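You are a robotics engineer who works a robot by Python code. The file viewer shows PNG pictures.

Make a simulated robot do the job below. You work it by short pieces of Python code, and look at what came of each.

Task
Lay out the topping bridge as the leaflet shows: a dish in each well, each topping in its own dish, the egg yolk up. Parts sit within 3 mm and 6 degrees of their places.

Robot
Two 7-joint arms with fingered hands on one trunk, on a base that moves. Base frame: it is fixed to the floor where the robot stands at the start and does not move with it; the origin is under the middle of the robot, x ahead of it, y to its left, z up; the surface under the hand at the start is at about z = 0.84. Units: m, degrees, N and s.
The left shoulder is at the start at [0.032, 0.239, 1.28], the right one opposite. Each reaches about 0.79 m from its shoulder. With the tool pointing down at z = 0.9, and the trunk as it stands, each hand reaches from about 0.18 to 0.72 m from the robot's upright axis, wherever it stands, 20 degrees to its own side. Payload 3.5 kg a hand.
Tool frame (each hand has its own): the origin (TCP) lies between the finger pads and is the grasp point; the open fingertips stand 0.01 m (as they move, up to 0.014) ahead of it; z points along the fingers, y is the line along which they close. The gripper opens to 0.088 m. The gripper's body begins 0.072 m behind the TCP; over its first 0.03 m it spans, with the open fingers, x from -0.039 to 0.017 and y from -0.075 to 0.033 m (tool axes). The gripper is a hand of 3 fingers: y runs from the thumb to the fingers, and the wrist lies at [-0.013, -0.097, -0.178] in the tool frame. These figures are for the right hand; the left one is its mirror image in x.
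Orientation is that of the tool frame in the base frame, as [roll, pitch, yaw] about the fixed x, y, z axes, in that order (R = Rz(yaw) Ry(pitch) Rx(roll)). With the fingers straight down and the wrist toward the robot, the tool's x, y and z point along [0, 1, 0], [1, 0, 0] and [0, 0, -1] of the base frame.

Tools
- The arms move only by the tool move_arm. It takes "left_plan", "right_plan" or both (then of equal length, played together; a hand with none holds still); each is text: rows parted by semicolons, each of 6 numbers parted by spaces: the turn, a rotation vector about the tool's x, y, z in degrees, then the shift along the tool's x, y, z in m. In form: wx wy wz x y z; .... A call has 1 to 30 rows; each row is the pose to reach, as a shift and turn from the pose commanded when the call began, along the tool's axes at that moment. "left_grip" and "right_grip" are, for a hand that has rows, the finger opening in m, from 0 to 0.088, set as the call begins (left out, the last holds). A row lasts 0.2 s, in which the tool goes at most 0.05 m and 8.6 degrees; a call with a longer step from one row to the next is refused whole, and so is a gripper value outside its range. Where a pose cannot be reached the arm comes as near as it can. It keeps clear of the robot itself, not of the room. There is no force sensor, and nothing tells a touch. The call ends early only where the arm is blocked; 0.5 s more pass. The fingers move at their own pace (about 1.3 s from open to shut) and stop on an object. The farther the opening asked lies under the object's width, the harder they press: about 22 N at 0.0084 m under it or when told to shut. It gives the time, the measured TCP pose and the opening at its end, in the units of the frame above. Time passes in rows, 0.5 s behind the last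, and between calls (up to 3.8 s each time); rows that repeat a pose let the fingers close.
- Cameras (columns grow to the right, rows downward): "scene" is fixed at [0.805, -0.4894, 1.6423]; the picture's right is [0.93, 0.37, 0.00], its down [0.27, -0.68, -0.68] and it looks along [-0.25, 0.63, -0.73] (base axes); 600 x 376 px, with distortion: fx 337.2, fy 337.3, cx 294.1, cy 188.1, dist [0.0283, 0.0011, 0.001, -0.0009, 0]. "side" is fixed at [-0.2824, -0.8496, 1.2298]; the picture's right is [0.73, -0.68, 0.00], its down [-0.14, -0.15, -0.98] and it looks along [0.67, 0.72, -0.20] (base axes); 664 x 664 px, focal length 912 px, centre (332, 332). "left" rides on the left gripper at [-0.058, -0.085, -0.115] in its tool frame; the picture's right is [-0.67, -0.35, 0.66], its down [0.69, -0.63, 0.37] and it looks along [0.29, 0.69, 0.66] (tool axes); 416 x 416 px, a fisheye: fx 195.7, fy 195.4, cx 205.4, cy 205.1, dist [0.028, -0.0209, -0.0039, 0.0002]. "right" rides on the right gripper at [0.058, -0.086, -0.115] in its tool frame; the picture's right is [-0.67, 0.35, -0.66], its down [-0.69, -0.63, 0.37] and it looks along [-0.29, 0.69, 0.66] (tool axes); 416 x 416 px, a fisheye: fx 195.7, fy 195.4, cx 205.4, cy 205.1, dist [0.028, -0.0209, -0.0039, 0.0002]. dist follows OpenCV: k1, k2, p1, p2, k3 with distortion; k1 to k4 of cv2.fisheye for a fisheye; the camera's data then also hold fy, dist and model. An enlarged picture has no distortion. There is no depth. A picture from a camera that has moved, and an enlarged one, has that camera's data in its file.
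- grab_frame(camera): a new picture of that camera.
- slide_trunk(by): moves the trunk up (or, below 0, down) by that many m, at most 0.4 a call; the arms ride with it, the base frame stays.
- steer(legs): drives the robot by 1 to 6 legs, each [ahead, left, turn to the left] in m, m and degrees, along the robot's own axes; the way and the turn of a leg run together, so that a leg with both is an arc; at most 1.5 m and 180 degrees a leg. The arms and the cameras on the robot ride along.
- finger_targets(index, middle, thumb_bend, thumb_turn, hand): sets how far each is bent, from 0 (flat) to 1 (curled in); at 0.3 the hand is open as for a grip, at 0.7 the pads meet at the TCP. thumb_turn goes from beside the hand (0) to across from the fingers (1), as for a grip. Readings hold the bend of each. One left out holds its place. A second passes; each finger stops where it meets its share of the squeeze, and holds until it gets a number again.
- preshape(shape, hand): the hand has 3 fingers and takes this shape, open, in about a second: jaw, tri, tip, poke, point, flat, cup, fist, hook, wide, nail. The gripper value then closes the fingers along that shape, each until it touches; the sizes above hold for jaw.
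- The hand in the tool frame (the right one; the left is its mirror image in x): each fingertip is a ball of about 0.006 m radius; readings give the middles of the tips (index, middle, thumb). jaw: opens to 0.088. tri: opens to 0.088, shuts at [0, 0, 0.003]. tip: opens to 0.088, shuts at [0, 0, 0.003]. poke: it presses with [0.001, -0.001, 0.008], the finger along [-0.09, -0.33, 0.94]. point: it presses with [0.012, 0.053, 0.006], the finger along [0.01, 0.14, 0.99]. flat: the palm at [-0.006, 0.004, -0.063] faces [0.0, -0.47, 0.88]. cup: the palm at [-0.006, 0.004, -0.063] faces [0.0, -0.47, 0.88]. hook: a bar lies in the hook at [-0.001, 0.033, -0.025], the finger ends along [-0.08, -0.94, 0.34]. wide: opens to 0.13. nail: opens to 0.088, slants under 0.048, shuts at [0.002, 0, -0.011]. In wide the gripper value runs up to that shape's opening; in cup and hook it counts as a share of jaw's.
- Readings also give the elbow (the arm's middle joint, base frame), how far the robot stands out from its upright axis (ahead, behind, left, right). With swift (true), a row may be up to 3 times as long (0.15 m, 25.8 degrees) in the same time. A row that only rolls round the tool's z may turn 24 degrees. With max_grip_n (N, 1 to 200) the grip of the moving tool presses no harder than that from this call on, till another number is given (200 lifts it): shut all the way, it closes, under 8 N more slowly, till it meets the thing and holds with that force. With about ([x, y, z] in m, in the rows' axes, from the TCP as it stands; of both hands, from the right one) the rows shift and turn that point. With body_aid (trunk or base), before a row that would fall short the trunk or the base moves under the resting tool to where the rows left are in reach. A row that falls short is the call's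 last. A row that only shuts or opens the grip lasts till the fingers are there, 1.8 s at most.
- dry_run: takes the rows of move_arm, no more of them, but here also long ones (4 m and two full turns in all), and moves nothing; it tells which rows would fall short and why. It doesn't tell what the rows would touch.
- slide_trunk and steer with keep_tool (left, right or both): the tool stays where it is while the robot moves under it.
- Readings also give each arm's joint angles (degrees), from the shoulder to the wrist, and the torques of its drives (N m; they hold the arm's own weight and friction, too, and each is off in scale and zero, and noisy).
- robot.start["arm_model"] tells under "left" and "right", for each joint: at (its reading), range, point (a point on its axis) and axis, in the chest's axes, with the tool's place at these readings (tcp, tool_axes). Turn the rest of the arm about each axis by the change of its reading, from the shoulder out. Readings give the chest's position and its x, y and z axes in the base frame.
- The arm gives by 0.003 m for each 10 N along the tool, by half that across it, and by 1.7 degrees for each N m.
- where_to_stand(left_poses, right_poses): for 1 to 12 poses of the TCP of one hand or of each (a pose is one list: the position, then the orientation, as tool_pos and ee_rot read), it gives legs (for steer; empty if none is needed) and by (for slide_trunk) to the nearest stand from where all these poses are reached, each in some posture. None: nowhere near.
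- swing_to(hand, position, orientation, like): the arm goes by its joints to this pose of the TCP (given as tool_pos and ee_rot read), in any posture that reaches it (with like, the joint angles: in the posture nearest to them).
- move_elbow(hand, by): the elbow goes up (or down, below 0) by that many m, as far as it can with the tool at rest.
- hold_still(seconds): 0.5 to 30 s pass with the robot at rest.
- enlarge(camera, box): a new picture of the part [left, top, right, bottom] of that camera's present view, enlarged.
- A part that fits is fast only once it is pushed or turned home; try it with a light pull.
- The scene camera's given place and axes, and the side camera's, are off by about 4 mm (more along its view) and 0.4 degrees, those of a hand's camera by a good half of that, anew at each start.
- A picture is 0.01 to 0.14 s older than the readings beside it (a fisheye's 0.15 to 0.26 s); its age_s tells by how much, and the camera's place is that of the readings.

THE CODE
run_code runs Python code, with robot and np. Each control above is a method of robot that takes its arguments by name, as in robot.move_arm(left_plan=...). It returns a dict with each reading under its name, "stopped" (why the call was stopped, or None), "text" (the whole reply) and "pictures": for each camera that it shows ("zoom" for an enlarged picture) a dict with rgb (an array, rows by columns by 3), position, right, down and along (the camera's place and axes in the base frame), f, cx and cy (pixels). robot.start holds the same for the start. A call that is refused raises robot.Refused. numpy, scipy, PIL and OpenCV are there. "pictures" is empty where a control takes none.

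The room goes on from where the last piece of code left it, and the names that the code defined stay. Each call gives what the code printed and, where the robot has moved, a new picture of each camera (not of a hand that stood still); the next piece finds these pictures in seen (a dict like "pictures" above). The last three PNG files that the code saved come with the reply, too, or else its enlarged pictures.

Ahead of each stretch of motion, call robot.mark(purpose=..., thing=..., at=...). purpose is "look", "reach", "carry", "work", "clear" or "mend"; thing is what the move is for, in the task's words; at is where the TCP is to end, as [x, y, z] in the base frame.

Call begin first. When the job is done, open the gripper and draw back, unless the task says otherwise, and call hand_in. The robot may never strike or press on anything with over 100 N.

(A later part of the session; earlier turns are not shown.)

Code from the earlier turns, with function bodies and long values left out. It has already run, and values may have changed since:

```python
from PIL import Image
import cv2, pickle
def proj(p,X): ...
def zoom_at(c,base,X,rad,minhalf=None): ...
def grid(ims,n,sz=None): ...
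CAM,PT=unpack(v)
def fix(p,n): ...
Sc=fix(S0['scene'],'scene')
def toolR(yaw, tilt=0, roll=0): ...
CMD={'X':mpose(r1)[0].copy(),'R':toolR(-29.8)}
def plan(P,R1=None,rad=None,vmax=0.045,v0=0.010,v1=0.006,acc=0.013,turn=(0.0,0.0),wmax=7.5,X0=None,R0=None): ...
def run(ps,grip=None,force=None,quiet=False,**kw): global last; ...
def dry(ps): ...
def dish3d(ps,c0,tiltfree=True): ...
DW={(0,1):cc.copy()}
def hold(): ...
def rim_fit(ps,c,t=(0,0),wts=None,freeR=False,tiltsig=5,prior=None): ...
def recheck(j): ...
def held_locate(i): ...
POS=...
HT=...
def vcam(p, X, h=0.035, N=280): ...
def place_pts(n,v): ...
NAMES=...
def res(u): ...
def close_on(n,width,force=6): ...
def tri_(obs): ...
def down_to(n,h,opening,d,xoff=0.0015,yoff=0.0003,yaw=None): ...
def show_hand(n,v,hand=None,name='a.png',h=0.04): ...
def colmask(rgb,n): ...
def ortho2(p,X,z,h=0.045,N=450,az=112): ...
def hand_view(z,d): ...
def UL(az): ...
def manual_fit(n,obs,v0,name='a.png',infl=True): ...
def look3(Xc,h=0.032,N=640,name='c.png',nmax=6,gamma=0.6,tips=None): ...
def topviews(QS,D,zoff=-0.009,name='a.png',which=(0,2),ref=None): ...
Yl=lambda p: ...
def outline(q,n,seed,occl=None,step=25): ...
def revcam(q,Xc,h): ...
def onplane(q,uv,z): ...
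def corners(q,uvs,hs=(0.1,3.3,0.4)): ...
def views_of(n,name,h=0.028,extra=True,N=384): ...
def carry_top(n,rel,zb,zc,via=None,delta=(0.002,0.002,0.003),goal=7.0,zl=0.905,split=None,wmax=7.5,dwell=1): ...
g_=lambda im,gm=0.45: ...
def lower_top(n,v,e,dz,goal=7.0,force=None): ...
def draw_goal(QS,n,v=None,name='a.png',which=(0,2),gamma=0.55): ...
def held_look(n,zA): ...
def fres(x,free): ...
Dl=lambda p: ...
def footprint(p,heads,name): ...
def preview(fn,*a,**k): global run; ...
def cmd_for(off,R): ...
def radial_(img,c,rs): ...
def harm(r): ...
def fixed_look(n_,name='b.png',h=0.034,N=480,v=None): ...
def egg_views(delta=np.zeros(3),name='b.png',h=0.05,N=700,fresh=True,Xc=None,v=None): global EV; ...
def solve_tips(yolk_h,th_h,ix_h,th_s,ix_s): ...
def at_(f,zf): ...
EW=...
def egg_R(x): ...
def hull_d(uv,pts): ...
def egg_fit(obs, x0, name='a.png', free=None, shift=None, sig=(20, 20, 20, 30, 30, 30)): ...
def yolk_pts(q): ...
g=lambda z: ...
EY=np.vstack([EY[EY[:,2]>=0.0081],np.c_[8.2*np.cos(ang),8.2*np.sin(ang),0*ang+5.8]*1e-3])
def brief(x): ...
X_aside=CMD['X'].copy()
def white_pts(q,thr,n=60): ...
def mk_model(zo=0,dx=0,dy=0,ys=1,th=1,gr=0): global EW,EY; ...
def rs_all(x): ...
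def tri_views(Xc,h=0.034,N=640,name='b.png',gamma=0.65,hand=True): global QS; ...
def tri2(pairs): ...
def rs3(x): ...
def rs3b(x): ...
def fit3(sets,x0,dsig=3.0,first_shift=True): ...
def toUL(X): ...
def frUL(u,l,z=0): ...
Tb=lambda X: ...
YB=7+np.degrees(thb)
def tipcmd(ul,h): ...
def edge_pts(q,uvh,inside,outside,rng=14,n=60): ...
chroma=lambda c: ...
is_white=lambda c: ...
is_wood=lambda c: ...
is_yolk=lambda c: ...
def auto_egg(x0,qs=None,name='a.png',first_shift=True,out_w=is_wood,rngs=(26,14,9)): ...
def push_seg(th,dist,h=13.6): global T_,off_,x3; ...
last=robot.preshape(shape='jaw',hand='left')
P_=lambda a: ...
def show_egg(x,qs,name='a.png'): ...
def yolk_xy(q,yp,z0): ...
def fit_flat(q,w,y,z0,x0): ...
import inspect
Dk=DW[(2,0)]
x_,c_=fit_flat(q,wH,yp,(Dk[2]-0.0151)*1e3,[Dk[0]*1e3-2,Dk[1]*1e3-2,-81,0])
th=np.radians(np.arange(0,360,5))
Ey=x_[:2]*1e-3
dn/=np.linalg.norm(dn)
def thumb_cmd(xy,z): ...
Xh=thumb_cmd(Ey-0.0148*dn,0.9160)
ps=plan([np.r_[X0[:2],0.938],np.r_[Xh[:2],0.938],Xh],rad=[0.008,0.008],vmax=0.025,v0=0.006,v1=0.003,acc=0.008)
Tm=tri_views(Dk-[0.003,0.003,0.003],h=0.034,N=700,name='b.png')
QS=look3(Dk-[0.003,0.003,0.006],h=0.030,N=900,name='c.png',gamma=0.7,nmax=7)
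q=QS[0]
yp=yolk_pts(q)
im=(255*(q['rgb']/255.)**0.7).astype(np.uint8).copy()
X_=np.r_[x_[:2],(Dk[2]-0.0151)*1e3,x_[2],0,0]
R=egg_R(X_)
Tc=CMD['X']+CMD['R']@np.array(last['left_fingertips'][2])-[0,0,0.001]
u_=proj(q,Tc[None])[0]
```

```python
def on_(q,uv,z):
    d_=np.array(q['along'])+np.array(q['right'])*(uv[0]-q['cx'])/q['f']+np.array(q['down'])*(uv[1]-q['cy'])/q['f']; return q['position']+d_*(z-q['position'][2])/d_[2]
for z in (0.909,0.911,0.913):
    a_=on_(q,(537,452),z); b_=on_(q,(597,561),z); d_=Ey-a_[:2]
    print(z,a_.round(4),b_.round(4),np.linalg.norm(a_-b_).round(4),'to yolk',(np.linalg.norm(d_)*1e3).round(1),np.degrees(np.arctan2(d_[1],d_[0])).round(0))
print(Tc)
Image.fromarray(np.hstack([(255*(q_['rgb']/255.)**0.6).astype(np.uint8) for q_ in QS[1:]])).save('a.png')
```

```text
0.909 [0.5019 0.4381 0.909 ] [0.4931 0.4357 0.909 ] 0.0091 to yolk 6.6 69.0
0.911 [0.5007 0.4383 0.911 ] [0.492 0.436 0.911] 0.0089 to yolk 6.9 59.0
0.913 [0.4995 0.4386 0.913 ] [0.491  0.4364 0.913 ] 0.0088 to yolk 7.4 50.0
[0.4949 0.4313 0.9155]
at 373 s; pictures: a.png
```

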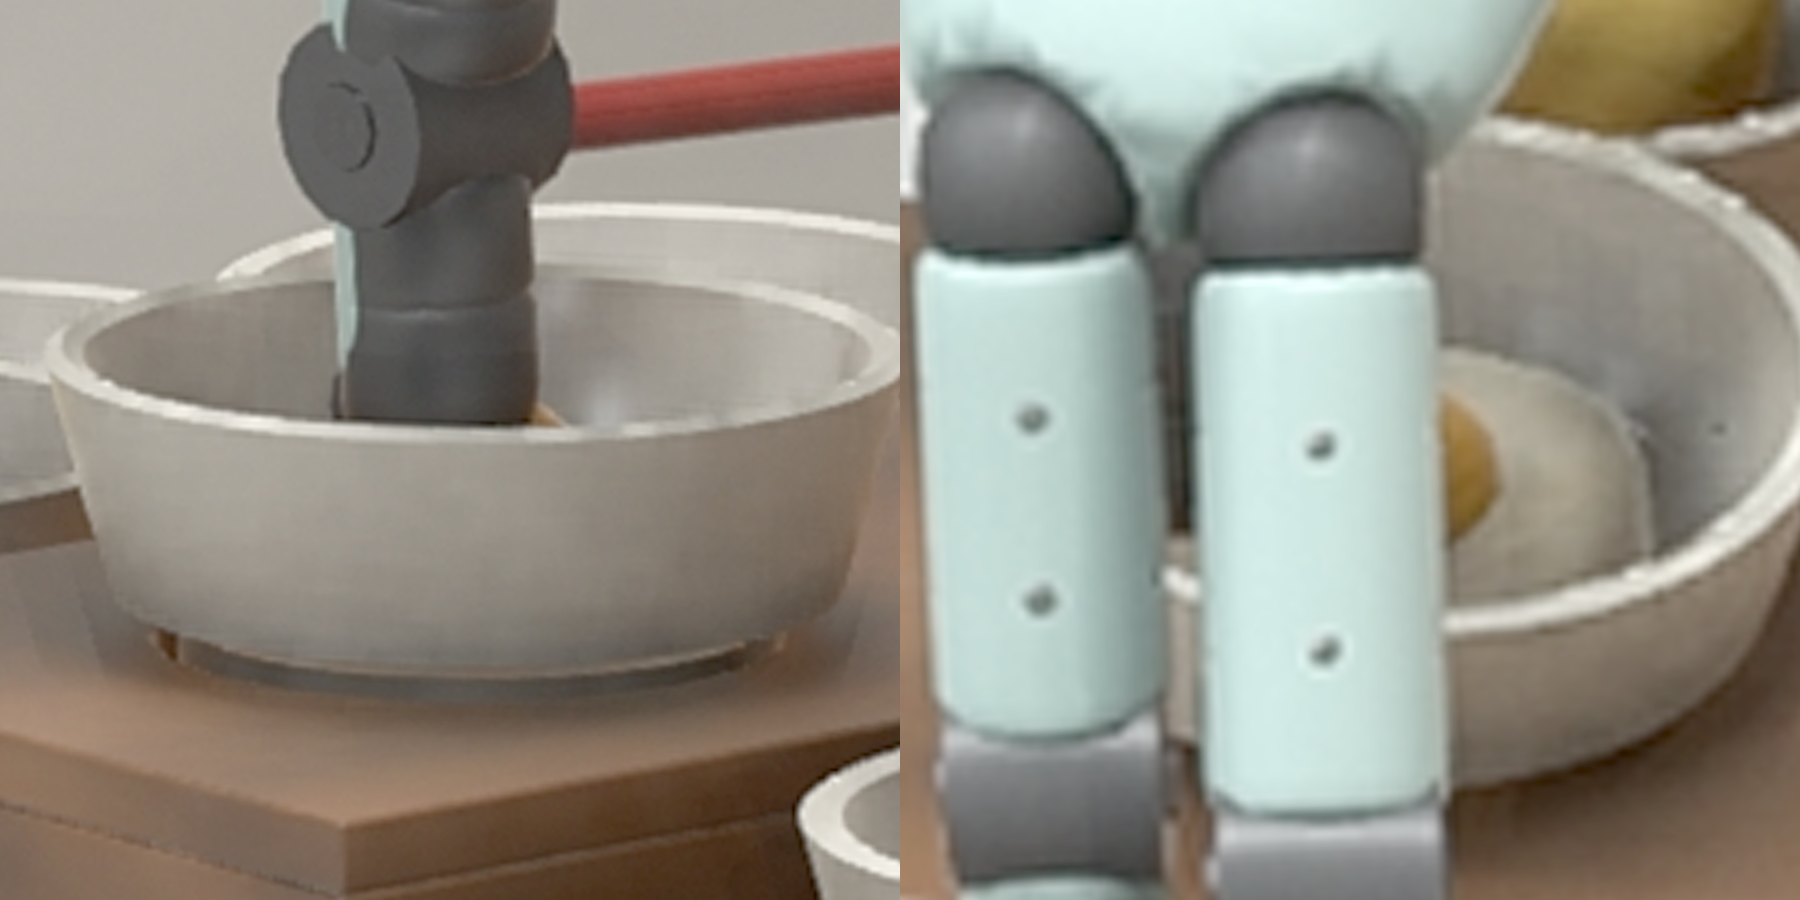

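```python
X0=CMD['X'].copy(); R0=CMD['R']; d3=np.r_[dn,0]
Xa=X0+[0,0,-0.0032]; Xb=Xa+0.0035*d3
robot.mark(purpose='mend',thing='the egg, to centre it in its dish',at=Xb.tolist())
ps=[(X0+[0,0,-0.0018],R0),(Xa,R0)]+[(Xa+(Xb-Xa)*f,R0) for f in (0.25,0.5,0.75,1.0)]
r=run(ps)
def egg_look(name='a.png'):
    global QS,q,yp
    QS=look3(Dk-[0.002,0.002,0.006],h=0.032,N=900,name='c.png',gamma=0.7,nmax=7)
    q=QS[0]; yp=yolk_pts(q)
    im=(255*(q['rgb']/255.)**0.7).astype(np.uint8).copy()
    for u_ in proj(q,Dk+0.0264*np.c_[np.cos(th),np.sin(th),0*th]): cv2.circle(im,tuple(int(round(x)) for x in u_),1,(255,0,255),-1)
    X_=np.r_[Dk[:2]*1e3,(Dk[2]-0.0151)*1e3,-81.85,0,0]; R=egg_R(X_)
    for M_ in (EW,EY): cv2.polylines(im,[cv2.convexHull(proj(q,X_[:3]*1e-3+M_@R.T).round().astype(np.int32))],True,(0,200,255),1)
    for d_,col in (([0.01,0,0],(255,0,0)),([0,0.01,0],(0,255,0))):
        a_=proj(q,np.array([Dk-[0,0,0.005],Dk-[0,0,0.005]+d_])); cv2.line(im,tuple(a_[0].astype(int)),tuple(a_[1].astype(int)),col,1)
    Image.fromarray(im).save(name)
egg_look(); print(last['left_fingertips'])
```

```text
t 374.3 rows 6 cmd [0.5104 0.3955 0.9164] err mm [-1.1 -2.1  1.7] deg [-0.06  0.19 -0.1 ] w 0.0693 q [-48.6, 34.4, 60.5, 97.0, 132.4, -106.2, -45.7] elbow [0.2125, 0.4215, 1.0908]
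 pnp n 5 [-1.8  3.   0.3] [-0.04  0.03  0.01] maxres 1.4 hand-cmd [-1.9  0.6  3. ] sd [0.4  0.48 0.37]
[[-0.0052, 0.0404, 0.0032], [0.0088, 0.0395, 0.0043], [-0.0001, -0.0407, 0.0031]]
at 374 s; pictures: scene, left, side, a.png
```

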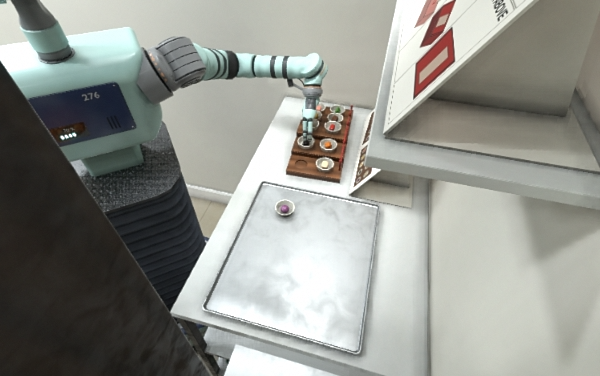

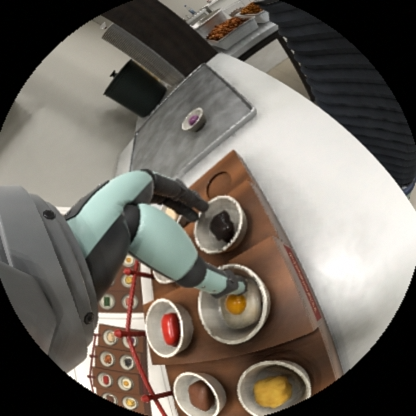

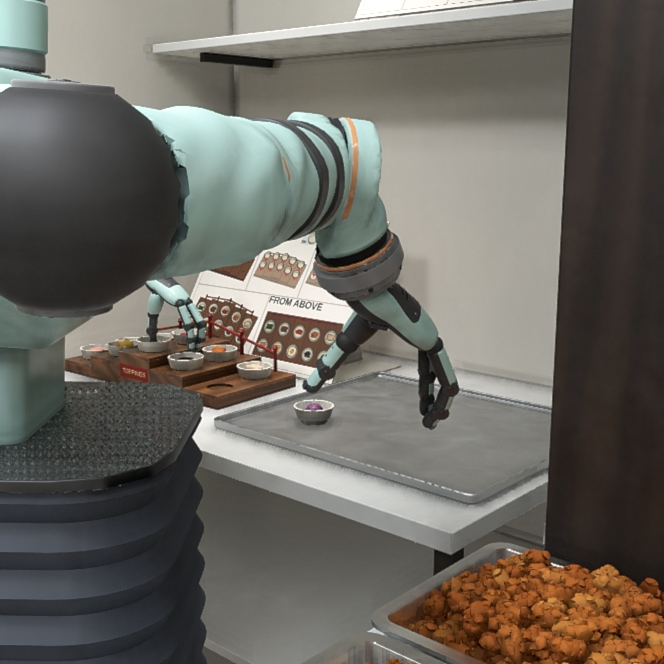

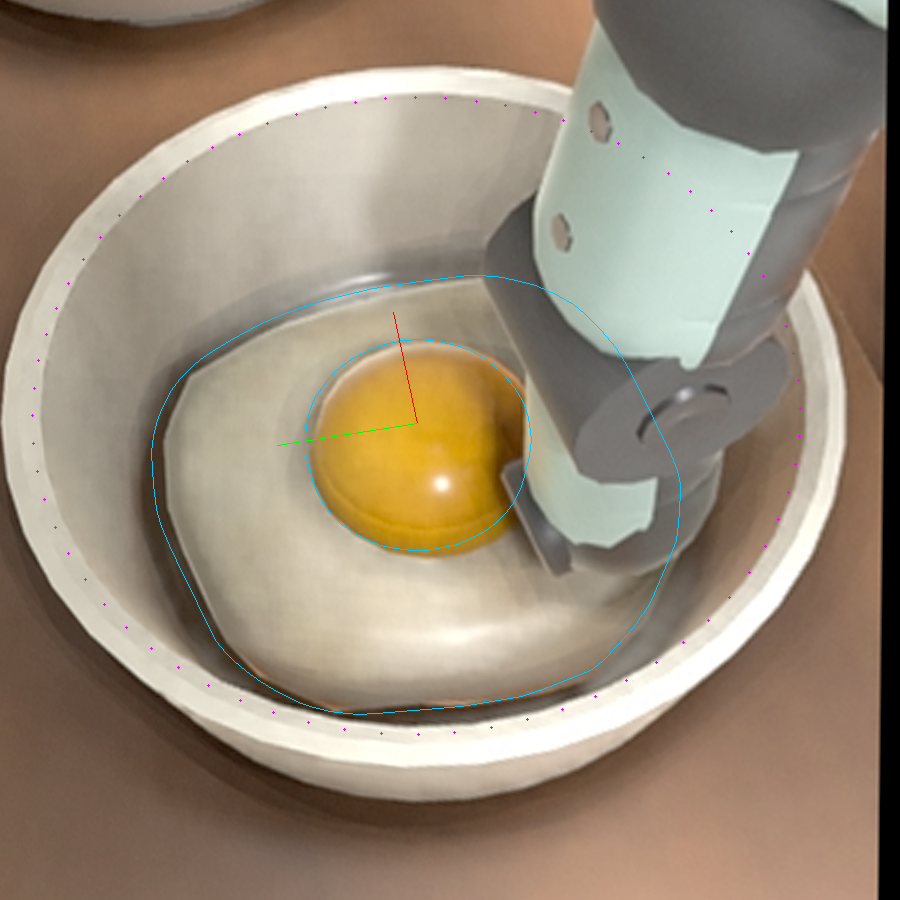

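```python
wH=np.array([(188,379),(164,440),(168,500),(192,570),(222,640),(262,677),(338,711),(420,708),(500,700),(583,683),(240,346),(300,320),(400,293),(478,278),(635,628)],float)
x_,c_=fit_flat(q,wH,yp,(Dk[2]-0.0151)*1e3,[Dk[0]*1e3,Dk[1]*1e3,-81,0]); print(x_.round(2),round(c_,1),(x_[:2]-Dk[:2]*1e3).round(2))
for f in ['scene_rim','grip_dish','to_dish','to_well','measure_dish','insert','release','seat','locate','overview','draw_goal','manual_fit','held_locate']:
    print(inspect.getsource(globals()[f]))
print(X_aside, PT[('w',(0,0))], DW[(0,0)])
```

```text
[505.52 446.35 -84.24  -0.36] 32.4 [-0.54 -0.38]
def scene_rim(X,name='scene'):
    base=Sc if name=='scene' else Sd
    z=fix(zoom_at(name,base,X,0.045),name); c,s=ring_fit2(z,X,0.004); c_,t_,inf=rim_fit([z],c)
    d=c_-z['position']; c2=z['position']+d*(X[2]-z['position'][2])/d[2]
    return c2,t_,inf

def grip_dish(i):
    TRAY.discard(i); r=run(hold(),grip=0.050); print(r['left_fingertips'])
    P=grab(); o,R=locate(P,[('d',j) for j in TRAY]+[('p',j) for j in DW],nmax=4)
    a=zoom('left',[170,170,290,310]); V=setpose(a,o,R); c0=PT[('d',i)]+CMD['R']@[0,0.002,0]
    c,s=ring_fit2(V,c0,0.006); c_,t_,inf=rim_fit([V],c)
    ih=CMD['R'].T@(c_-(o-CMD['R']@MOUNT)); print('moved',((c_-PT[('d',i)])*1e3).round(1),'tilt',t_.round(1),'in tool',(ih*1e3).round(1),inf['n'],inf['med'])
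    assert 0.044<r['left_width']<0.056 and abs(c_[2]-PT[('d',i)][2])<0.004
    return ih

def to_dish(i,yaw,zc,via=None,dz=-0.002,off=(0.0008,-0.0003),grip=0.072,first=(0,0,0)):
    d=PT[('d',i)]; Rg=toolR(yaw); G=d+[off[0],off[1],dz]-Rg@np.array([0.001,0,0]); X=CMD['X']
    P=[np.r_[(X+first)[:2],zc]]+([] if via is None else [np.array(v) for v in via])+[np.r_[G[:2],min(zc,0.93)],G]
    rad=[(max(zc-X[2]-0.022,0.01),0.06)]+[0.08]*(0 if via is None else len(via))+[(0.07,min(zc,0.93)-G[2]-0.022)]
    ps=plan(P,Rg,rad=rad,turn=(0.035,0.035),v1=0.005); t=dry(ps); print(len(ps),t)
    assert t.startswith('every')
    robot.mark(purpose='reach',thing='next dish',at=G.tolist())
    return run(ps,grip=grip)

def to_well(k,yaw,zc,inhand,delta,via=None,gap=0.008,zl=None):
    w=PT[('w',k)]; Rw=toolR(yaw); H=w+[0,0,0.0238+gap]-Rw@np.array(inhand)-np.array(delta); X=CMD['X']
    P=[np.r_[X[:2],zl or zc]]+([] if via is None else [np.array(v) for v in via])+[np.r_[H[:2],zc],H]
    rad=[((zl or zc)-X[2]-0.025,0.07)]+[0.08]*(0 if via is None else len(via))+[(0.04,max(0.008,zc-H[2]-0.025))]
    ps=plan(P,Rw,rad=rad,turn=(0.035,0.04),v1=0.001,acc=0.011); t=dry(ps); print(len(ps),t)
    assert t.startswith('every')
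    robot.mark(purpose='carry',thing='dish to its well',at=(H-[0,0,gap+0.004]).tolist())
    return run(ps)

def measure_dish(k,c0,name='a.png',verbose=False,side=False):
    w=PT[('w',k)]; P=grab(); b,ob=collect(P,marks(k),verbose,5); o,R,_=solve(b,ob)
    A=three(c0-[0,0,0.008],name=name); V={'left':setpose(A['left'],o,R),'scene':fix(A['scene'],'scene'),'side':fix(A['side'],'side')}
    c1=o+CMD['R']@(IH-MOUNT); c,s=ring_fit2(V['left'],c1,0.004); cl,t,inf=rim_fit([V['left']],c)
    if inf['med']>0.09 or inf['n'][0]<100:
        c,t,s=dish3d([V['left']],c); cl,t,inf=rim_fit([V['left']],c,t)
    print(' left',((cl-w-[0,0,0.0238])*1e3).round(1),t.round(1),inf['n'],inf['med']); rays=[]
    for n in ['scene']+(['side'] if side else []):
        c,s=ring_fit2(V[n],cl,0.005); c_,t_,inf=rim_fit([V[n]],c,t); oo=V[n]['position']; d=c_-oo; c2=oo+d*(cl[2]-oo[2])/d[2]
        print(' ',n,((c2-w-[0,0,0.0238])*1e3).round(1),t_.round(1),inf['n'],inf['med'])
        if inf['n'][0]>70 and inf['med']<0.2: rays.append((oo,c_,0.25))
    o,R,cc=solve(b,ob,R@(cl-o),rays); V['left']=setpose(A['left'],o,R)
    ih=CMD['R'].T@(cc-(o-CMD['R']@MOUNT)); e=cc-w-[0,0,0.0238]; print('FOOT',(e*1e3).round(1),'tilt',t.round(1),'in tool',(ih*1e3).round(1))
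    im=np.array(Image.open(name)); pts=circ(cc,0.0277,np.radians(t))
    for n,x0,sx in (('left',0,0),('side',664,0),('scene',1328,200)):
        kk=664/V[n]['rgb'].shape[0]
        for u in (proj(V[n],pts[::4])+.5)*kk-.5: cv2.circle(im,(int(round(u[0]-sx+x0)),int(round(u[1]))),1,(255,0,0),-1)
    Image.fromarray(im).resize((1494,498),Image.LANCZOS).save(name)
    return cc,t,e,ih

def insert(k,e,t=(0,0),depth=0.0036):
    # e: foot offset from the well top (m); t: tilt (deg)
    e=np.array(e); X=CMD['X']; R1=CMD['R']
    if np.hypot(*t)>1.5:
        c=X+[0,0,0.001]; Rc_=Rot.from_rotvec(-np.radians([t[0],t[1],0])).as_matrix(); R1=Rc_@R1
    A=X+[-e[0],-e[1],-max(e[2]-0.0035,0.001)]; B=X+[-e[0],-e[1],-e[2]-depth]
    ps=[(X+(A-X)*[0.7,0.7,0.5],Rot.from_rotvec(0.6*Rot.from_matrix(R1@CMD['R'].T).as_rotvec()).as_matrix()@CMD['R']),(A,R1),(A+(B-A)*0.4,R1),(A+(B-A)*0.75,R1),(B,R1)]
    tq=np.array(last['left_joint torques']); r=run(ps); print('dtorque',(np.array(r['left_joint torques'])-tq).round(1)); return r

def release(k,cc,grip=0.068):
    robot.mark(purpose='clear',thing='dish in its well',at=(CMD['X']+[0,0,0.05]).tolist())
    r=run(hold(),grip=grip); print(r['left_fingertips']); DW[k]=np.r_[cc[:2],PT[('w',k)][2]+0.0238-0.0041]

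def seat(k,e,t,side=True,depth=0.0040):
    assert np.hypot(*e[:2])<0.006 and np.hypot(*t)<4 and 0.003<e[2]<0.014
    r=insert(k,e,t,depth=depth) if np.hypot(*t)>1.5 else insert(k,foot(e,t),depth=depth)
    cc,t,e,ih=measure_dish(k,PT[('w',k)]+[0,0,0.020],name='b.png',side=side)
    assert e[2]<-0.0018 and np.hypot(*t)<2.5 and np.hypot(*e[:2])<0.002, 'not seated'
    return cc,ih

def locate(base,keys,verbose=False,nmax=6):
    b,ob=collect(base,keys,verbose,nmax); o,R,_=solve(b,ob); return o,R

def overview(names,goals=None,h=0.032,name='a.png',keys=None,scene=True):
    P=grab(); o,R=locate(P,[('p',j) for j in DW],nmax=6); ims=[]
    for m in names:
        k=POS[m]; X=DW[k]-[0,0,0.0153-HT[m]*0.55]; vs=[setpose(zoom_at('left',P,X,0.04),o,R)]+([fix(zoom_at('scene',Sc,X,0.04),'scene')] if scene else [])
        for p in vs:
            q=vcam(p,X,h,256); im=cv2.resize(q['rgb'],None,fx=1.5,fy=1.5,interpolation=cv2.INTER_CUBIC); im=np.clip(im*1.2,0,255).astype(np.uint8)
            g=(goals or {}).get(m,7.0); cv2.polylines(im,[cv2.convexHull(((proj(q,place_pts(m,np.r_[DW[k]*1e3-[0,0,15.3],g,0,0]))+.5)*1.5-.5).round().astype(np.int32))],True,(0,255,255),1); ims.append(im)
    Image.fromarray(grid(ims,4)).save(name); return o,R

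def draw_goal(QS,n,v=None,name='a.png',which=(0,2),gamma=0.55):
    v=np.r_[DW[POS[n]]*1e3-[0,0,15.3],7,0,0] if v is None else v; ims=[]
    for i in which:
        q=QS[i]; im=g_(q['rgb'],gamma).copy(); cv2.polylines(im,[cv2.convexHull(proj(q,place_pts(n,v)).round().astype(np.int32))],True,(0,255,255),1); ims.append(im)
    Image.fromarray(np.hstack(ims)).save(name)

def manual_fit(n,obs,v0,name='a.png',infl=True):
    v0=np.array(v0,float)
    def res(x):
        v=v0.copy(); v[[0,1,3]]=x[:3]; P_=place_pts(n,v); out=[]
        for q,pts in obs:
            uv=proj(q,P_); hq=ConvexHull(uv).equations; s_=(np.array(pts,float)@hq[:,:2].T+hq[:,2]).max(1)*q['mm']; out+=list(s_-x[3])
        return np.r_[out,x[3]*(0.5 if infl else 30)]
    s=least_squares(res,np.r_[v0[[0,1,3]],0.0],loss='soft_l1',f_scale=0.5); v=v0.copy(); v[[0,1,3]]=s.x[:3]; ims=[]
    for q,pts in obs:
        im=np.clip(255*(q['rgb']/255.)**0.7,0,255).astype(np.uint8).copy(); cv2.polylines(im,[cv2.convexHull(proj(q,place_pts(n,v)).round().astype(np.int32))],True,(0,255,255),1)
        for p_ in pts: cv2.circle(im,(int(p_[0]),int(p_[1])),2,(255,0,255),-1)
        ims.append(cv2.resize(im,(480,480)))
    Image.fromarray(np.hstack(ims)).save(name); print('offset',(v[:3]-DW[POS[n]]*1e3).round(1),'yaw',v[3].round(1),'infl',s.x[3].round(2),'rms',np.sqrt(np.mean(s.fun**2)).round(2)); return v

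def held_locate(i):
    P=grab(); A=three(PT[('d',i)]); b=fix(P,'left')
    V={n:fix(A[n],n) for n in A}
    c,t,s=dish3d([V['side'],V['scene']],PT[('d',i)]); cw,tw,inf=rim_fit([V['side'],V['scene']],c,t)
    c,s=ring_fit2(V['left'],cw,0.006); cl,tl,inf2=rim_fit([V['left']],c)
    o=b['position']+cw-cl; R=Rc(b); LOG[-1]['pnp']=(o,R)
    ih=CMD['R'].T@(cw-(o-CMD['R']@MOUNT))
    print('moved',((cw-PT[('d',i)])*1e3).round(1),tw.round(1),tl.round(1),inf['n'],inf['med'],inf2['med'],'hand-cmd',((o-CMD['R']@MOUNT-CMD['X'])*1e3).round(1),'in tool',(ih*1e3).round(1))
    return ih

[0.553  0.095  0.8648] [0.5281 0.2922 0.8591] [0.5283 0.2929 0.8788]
at 374 s; pictures: none, as the robot has not moved
```

```python
print(NAMES['purple'], HT['purple'])
Xg=X_aside+[0,0,0.003]
Vs={c:fix(zoom_at(c,seen[c],Xg-[0,0,0.006],0.045),c) for c in ('side','scene')}
c,t,s=dish3d([Vs['side'],Vs['scene']],Xg); cw,tw,inf=rim_fit([Vs['side'],Vs['scene']],c,t); print(cw,tw,inf['n'],inf['med'])
Dp=cw.copy()
ims=[];QP=[]
for c in ('side','scene'):
    q_=vcam(Vs[c],Dp-[0,0,0.006],0.034,700); QP.append(q_)
    im=(255*(q_['rgb']/255.)**0.8).astype(np.uint8).copy()
    for u_ in proj(q_,Dp+0.0264*np.c_[np.cos(th),np.sin(th),0*th]): cv2.circle(im,tuple(int(round(x)) for x in u_),1,(255,0,255),-1)
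    cv2.polylines(im,[cv2.convexHull(proj(q_,place_pts('purple',np.r_[(Dp-[0,0,0.0153])*1e3,7,0,0])).round().astype(np.int32))],True,(0,255,255),1)
    ims.append(im)
Image.fromarray(np.hstack(ims)).save('a.png')
PP=place_pts('purple',np.r_[0,0,0,0,0,0.]); print(PP.min(0),PP.max(0))
```

```text
purple topping 0.0185
[0.5515 0.0944 0.8668] [ 0.0515 -0.0285] [231, 240] 0.066
[-0.0124 -0.0131  0.    ] [0.0128 0.0125 0.0184]
at 374 s; pictures: a.png
```

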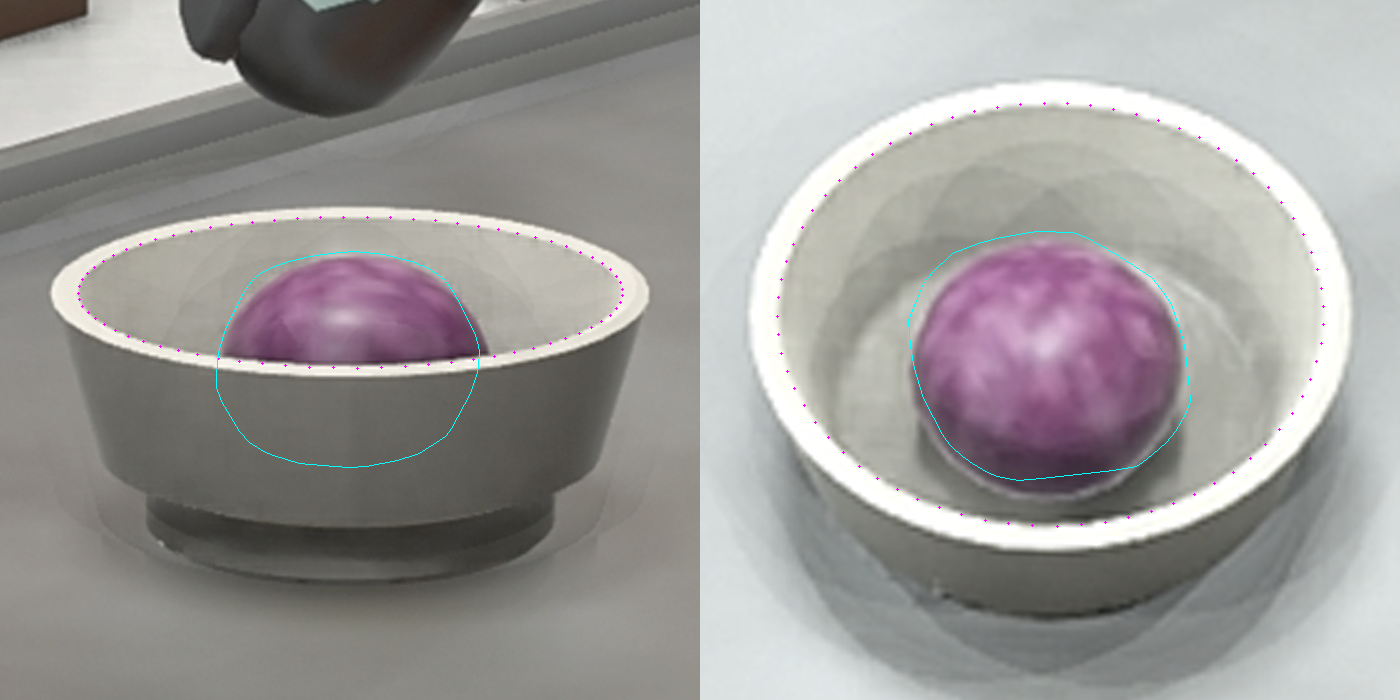

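```python
X0=CMD['X'].copy(); Rg=toolR(-30)
G=np.array([0.5524,0.0942,0.8645])
P=[np.r_[X0[:2]-0.003*dn,0.962],np.r_[G[:2],0.925],G]
ps=plan(P,Rg,rad=[(0.022,0.06),(0.07,0.036)],turn=(0.035,0.04),v0=0.006,v1=0.005)
for X,R in ps: print(X.round(4),round(float(np.degrees(np.arctan2(R[1,1],R[0,1]))),1))
print(dry(ps), last['right_tool_pos'])
```

```text
[0.5099 0.3949 0.9281] -71.2
[0.5096 0.3892 0.95  ] -71.2
[0.5141 0.3552 0.9564] -68.0
[0.5203 0.3129 0.9521] -62.5
[0.5265 0.2706 0.9468] -55.8
[0.5327 0.2285 0.9416] -48.6
[0.5389 0.1862 0.9364] -41.6
[0.5451 0.144  0.9304] -35.5
[0.5502 0.1091 0.9166] -31.3
[0.5524 0.0945 0.8931] -30.0
[0.5524 0.0942 0.874 ] -30.0
[0.5524 0.0942 0.8645] -30.0
every row is in reach [0.2267, -0.3441, 1.0304]
at 374 s; pictures: scene, side
```

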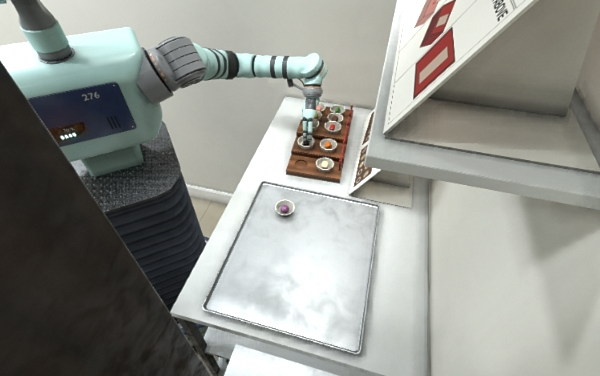

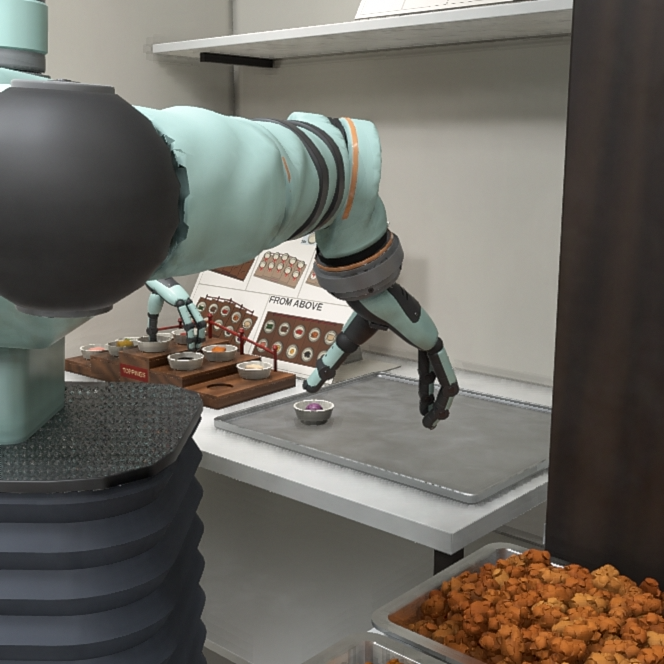

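```python
robot.mark(purpose='reach',thing="the purple topping's dish, set aside on the tray",at=G.tolist())
r=run(ps)
Tm=tri_views(Dp-[0,0,0.004],h=0.05,N=600,name='b.png'); print(Tm,last['left_fingertips'])
```

```text
t 377.2 rows 12 cmd [0.5524 0.0942 0.8645] err mm [-1.2 -2.9  0.5] deg [ 0.37  0.25 -0.2 ] w 0.0693 q [-24.3, 20.8, 19.4, 133.6, 50.7, -87.8, 34.0] elbow [0.2464, 0.3127, 0.9696]
[[0.5835 0.0665 0.8615]
 [0.5897 0.0791 0.8605]
 [0.516  0.1117 0.8622]] [[-0.0052, 0.0404, 0.0032], [0.0088, 0.0395, 0.0043], [-0.0001, -0.0407, 0.0031]]
at 377 s; pictures: scene, left, side, b.png
```

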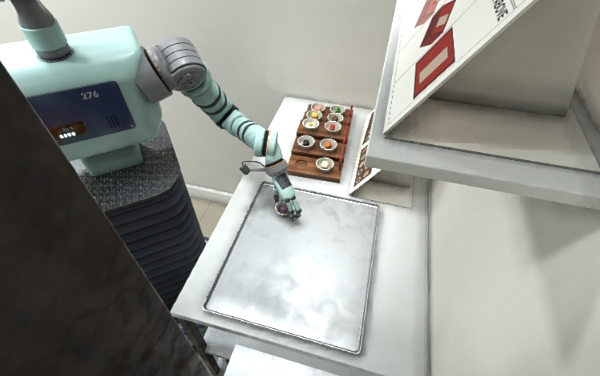

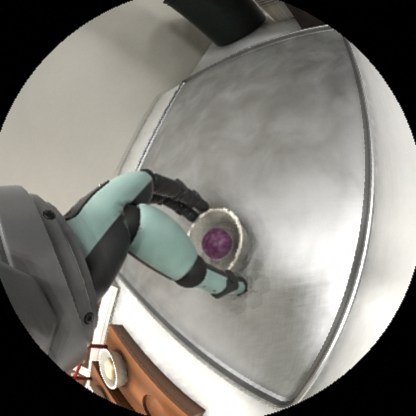

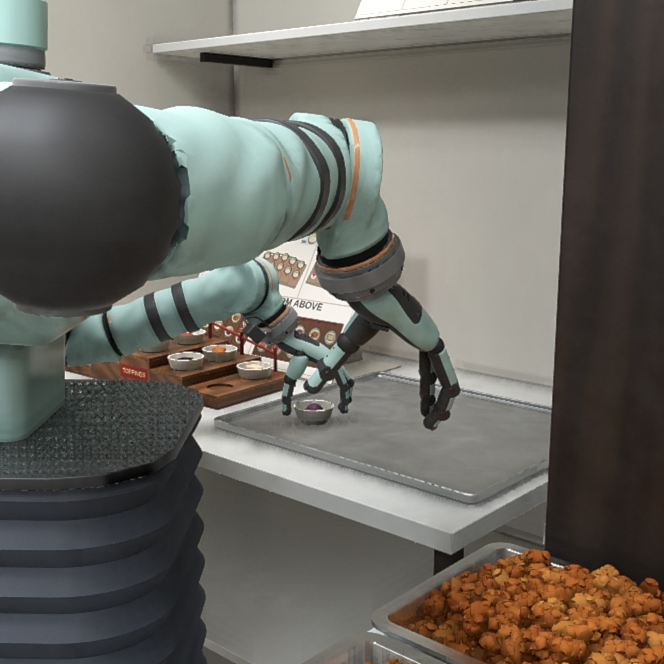

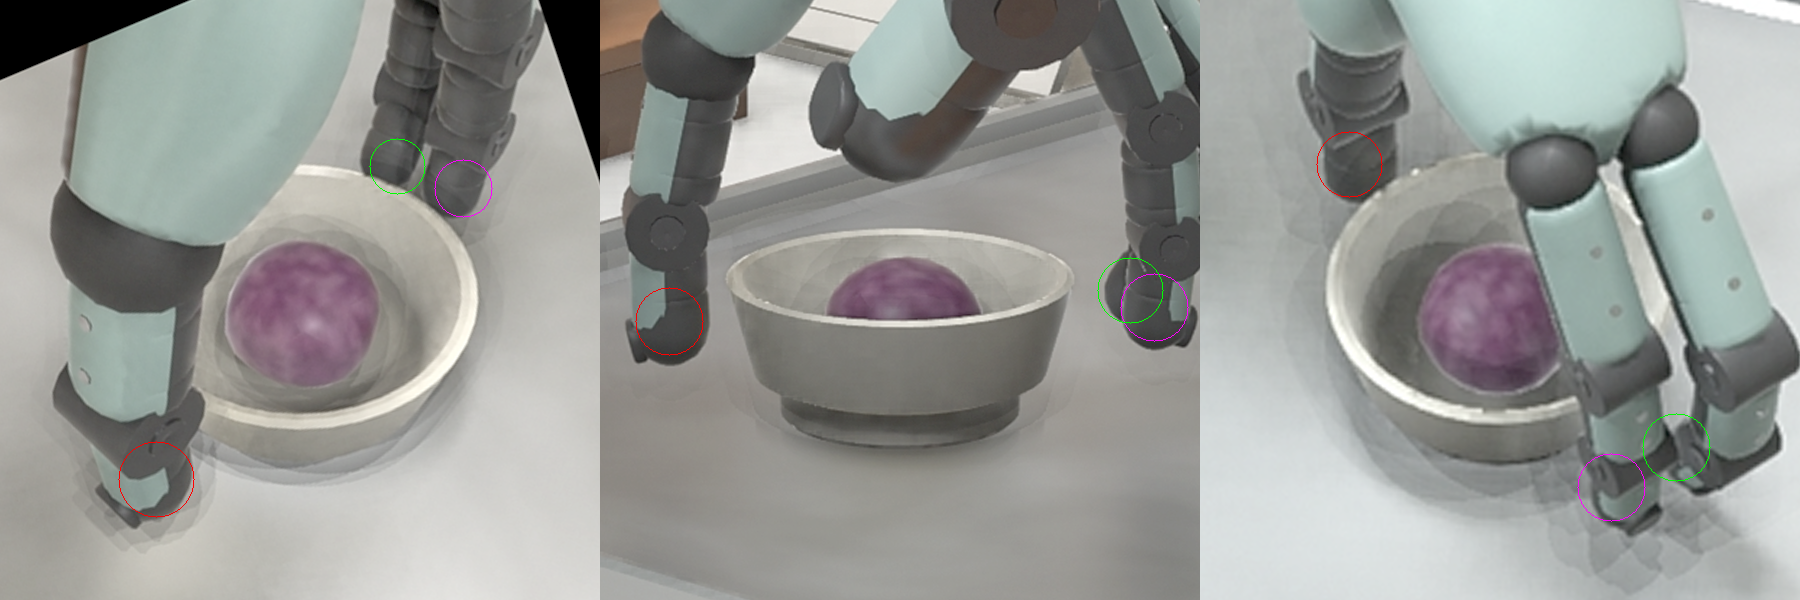

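```python
for k in DW:
    if k!=(0,0): recheck(k)
ims=[]
order=['green','brown','red','orange','tan','pink','yellow','egg','black']
GY={n:YB for n in order}
for n in order:
    k=POS[n]; Xc=DW[k]-[0,0,0.005]
    q_=vcam(fix(zoom_at('scene',Sc,Xc,0.044),'scene'),Xc,0.033,560)
    im=(255*(q_['rgb']/255.)**0.75).astype(np.uint8).copy()
    for u_ in proj(q_,DW[k]+0.0264*np.c_[np.cos(th),np.sin(th),0*th]): cv2.circle(im,tuple(int(round(x)) for x in u_),1,(255,0,255),-1)
    if n=='egg':
        X_=np.r_[DW[k][:2]*1e3,(DW[k][2]-0.0151)*1e3,-81.85,0,0]; R=egg_R(X_)
        for M_ in (EW,EY): cv2.polylines(im,[cv2.convexHull(proj(q_,X_[:3]*1e-3+M_@R.T).round().astype(np.int32))],True,(0,200,255),1)
    else:
        cv2.polylines(im,[cv2.convexHull(proj(q_,place_pts(n,np.r_[(DW[k]-[0,0,0.0153])*1e3,YB+(180 if n=='brown' else 0),0,0])).round().astype(np.int32))],True,(0,255,255),1)
    ims.append(im)
Image.fromarray(grid(ims,3)).save('a.png')
```

```text
placed (0, 1) [ 1.5  0.5 19.7] [0.1 0.2] [238] 0.096
placed (4, 1) [-1.4  0.3 19.7] [-0.   0.2] [222] 0.121
placed (4, 0) [ 0.4 -0.4 19.7] [-0.   0.2] [213] 0.129
placed (3, 1) [-0.2 -1.4 19.7] [0.1 0.2] [209] 0.136
placed (3, 0) [-0.6 -1.6 19.7] [-0.  0.] [212] 0.123
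placed (2, 1) [ 0.8  0.2 19.7] [0.1 0.2] [233] 0.112
placed (2, 0) [ 0.7 -1.1 19.7] [0.2 0.1] [210] 0.136
placed (1, 1) [-0.9 -0.6 19.7] [0.2 0.1] [235] 0.11
placed (1, 0) [ 0.7 -1.2 19.7] [0.2 0.1] [237] 0.099
at 377 s; pictures: a.png
```

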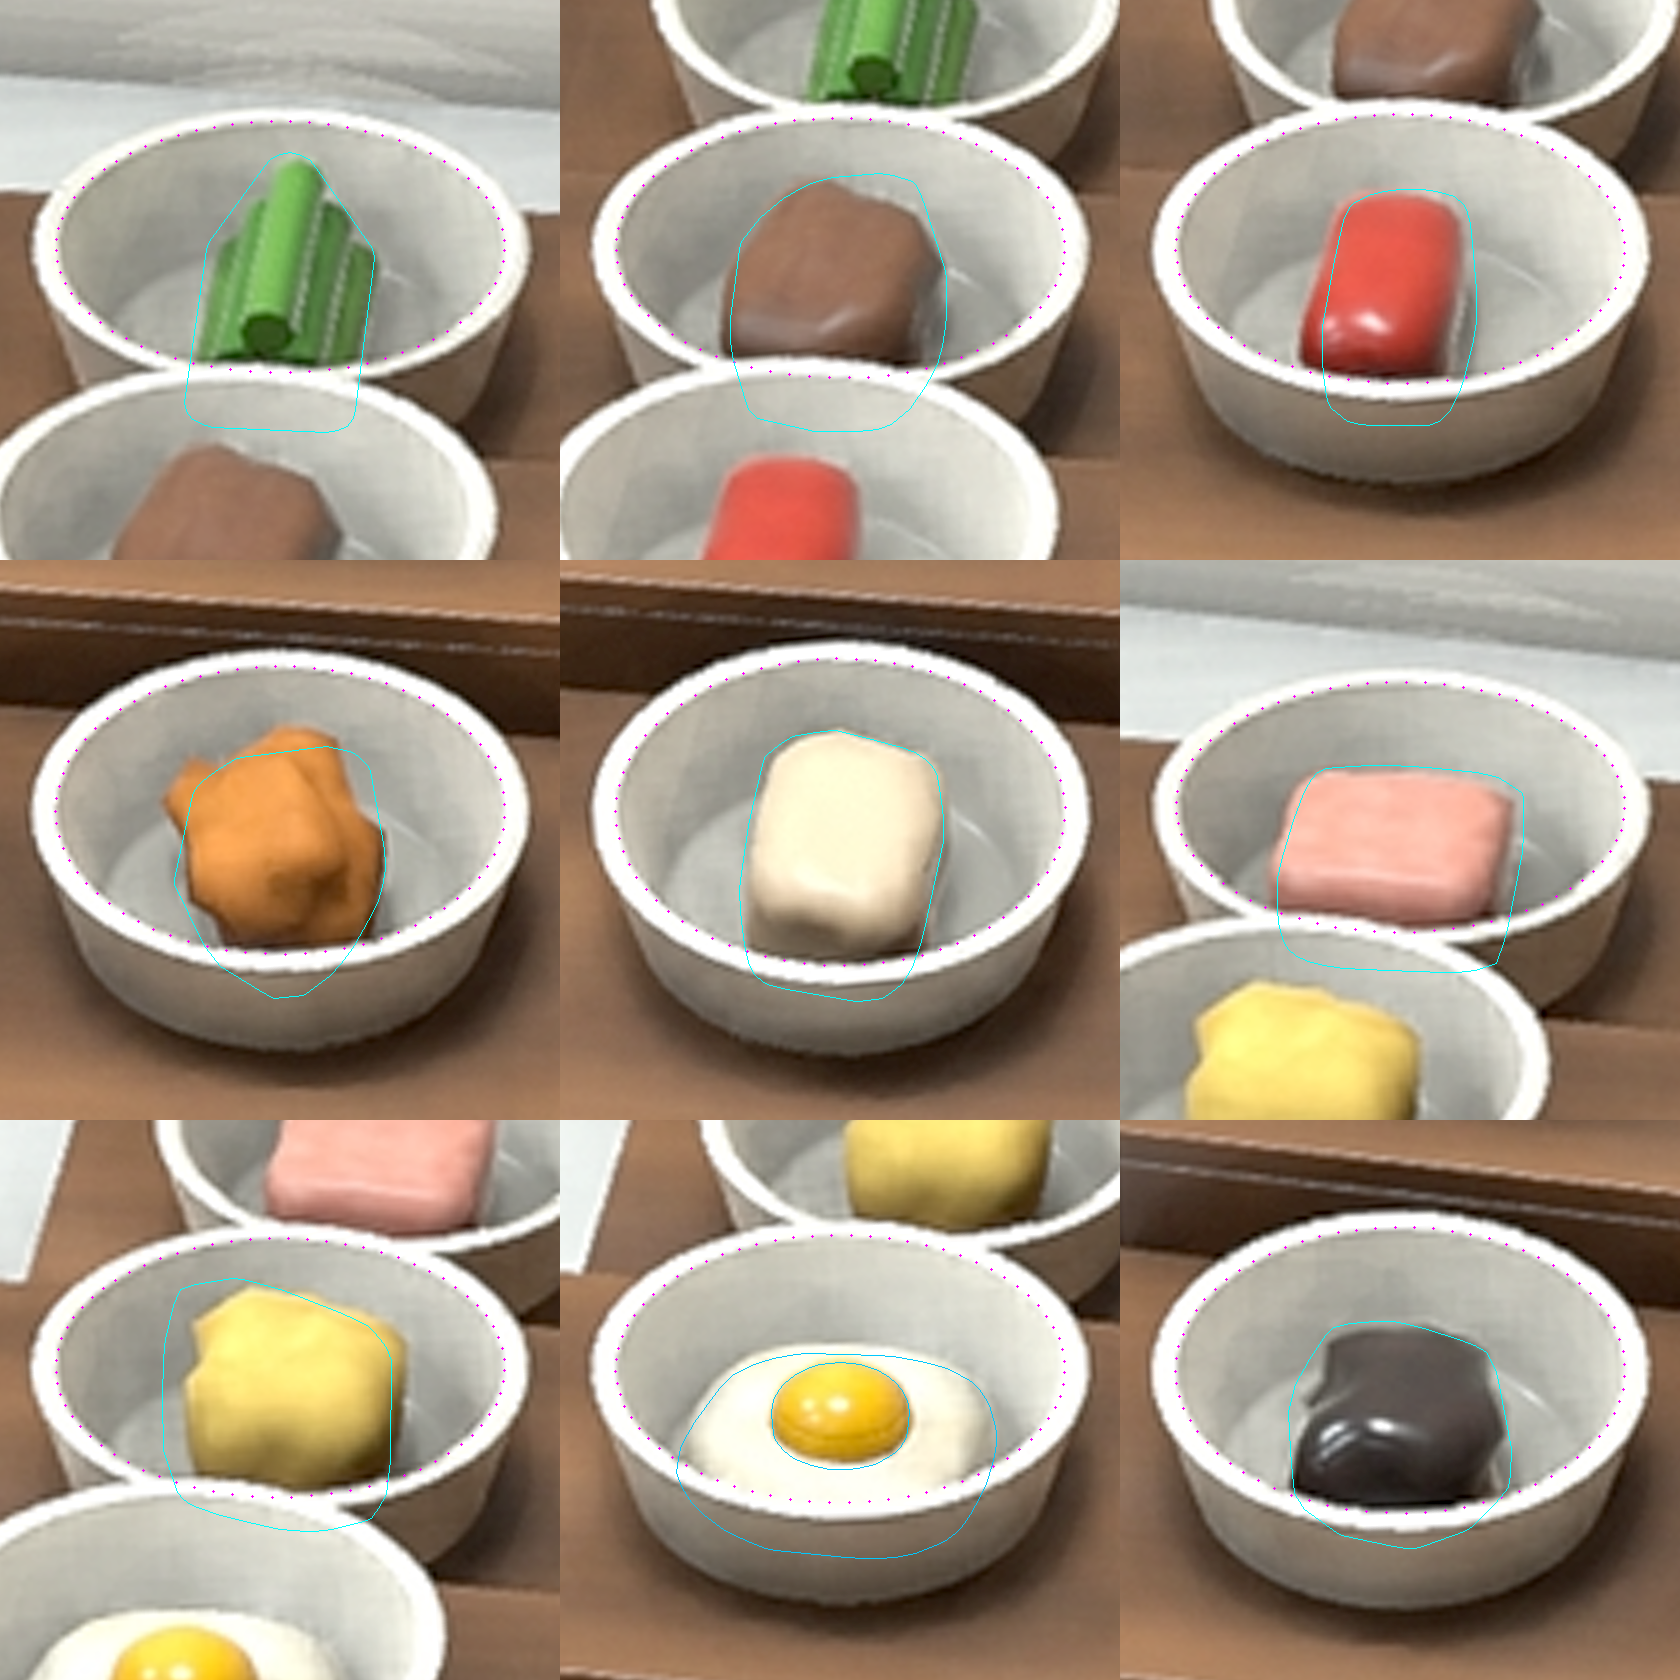

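```python
r=run(hold()*2,grip=0.044,force=4); print(r['left_fingertips'])
PT[('d','purple')]=Dp
ih=held_locate('purple')
```

```text
t 378.9 rows 2 cmd [0.5524 0.0942 0.8645] err mm [-1.6 -3.1  0.2] deg [ 0.24  0.21 -0.1 ] w 0.0503 q [-24.4, 20.8, 19.4, 133.6, 50.6, -87.6, 34.0] elbow [0.2464, 0.3127, 0.9696]
[[-0.0055, 0.0306, 0.0042], [0.0092, 0.0309, 0.0046], [0.0, -0.0318, 0.0033]]
moved [ 1.7 -0.8  0.1] [-0.2  0.4] [-0.2  0.6] [210, 106] 0.078 0.052 hand-cmd [-1.2 -3.1  1.6] in tool [ 3.1  0.5 -0.8]
at 379 s; pictures: scene, left, side, a.png
```

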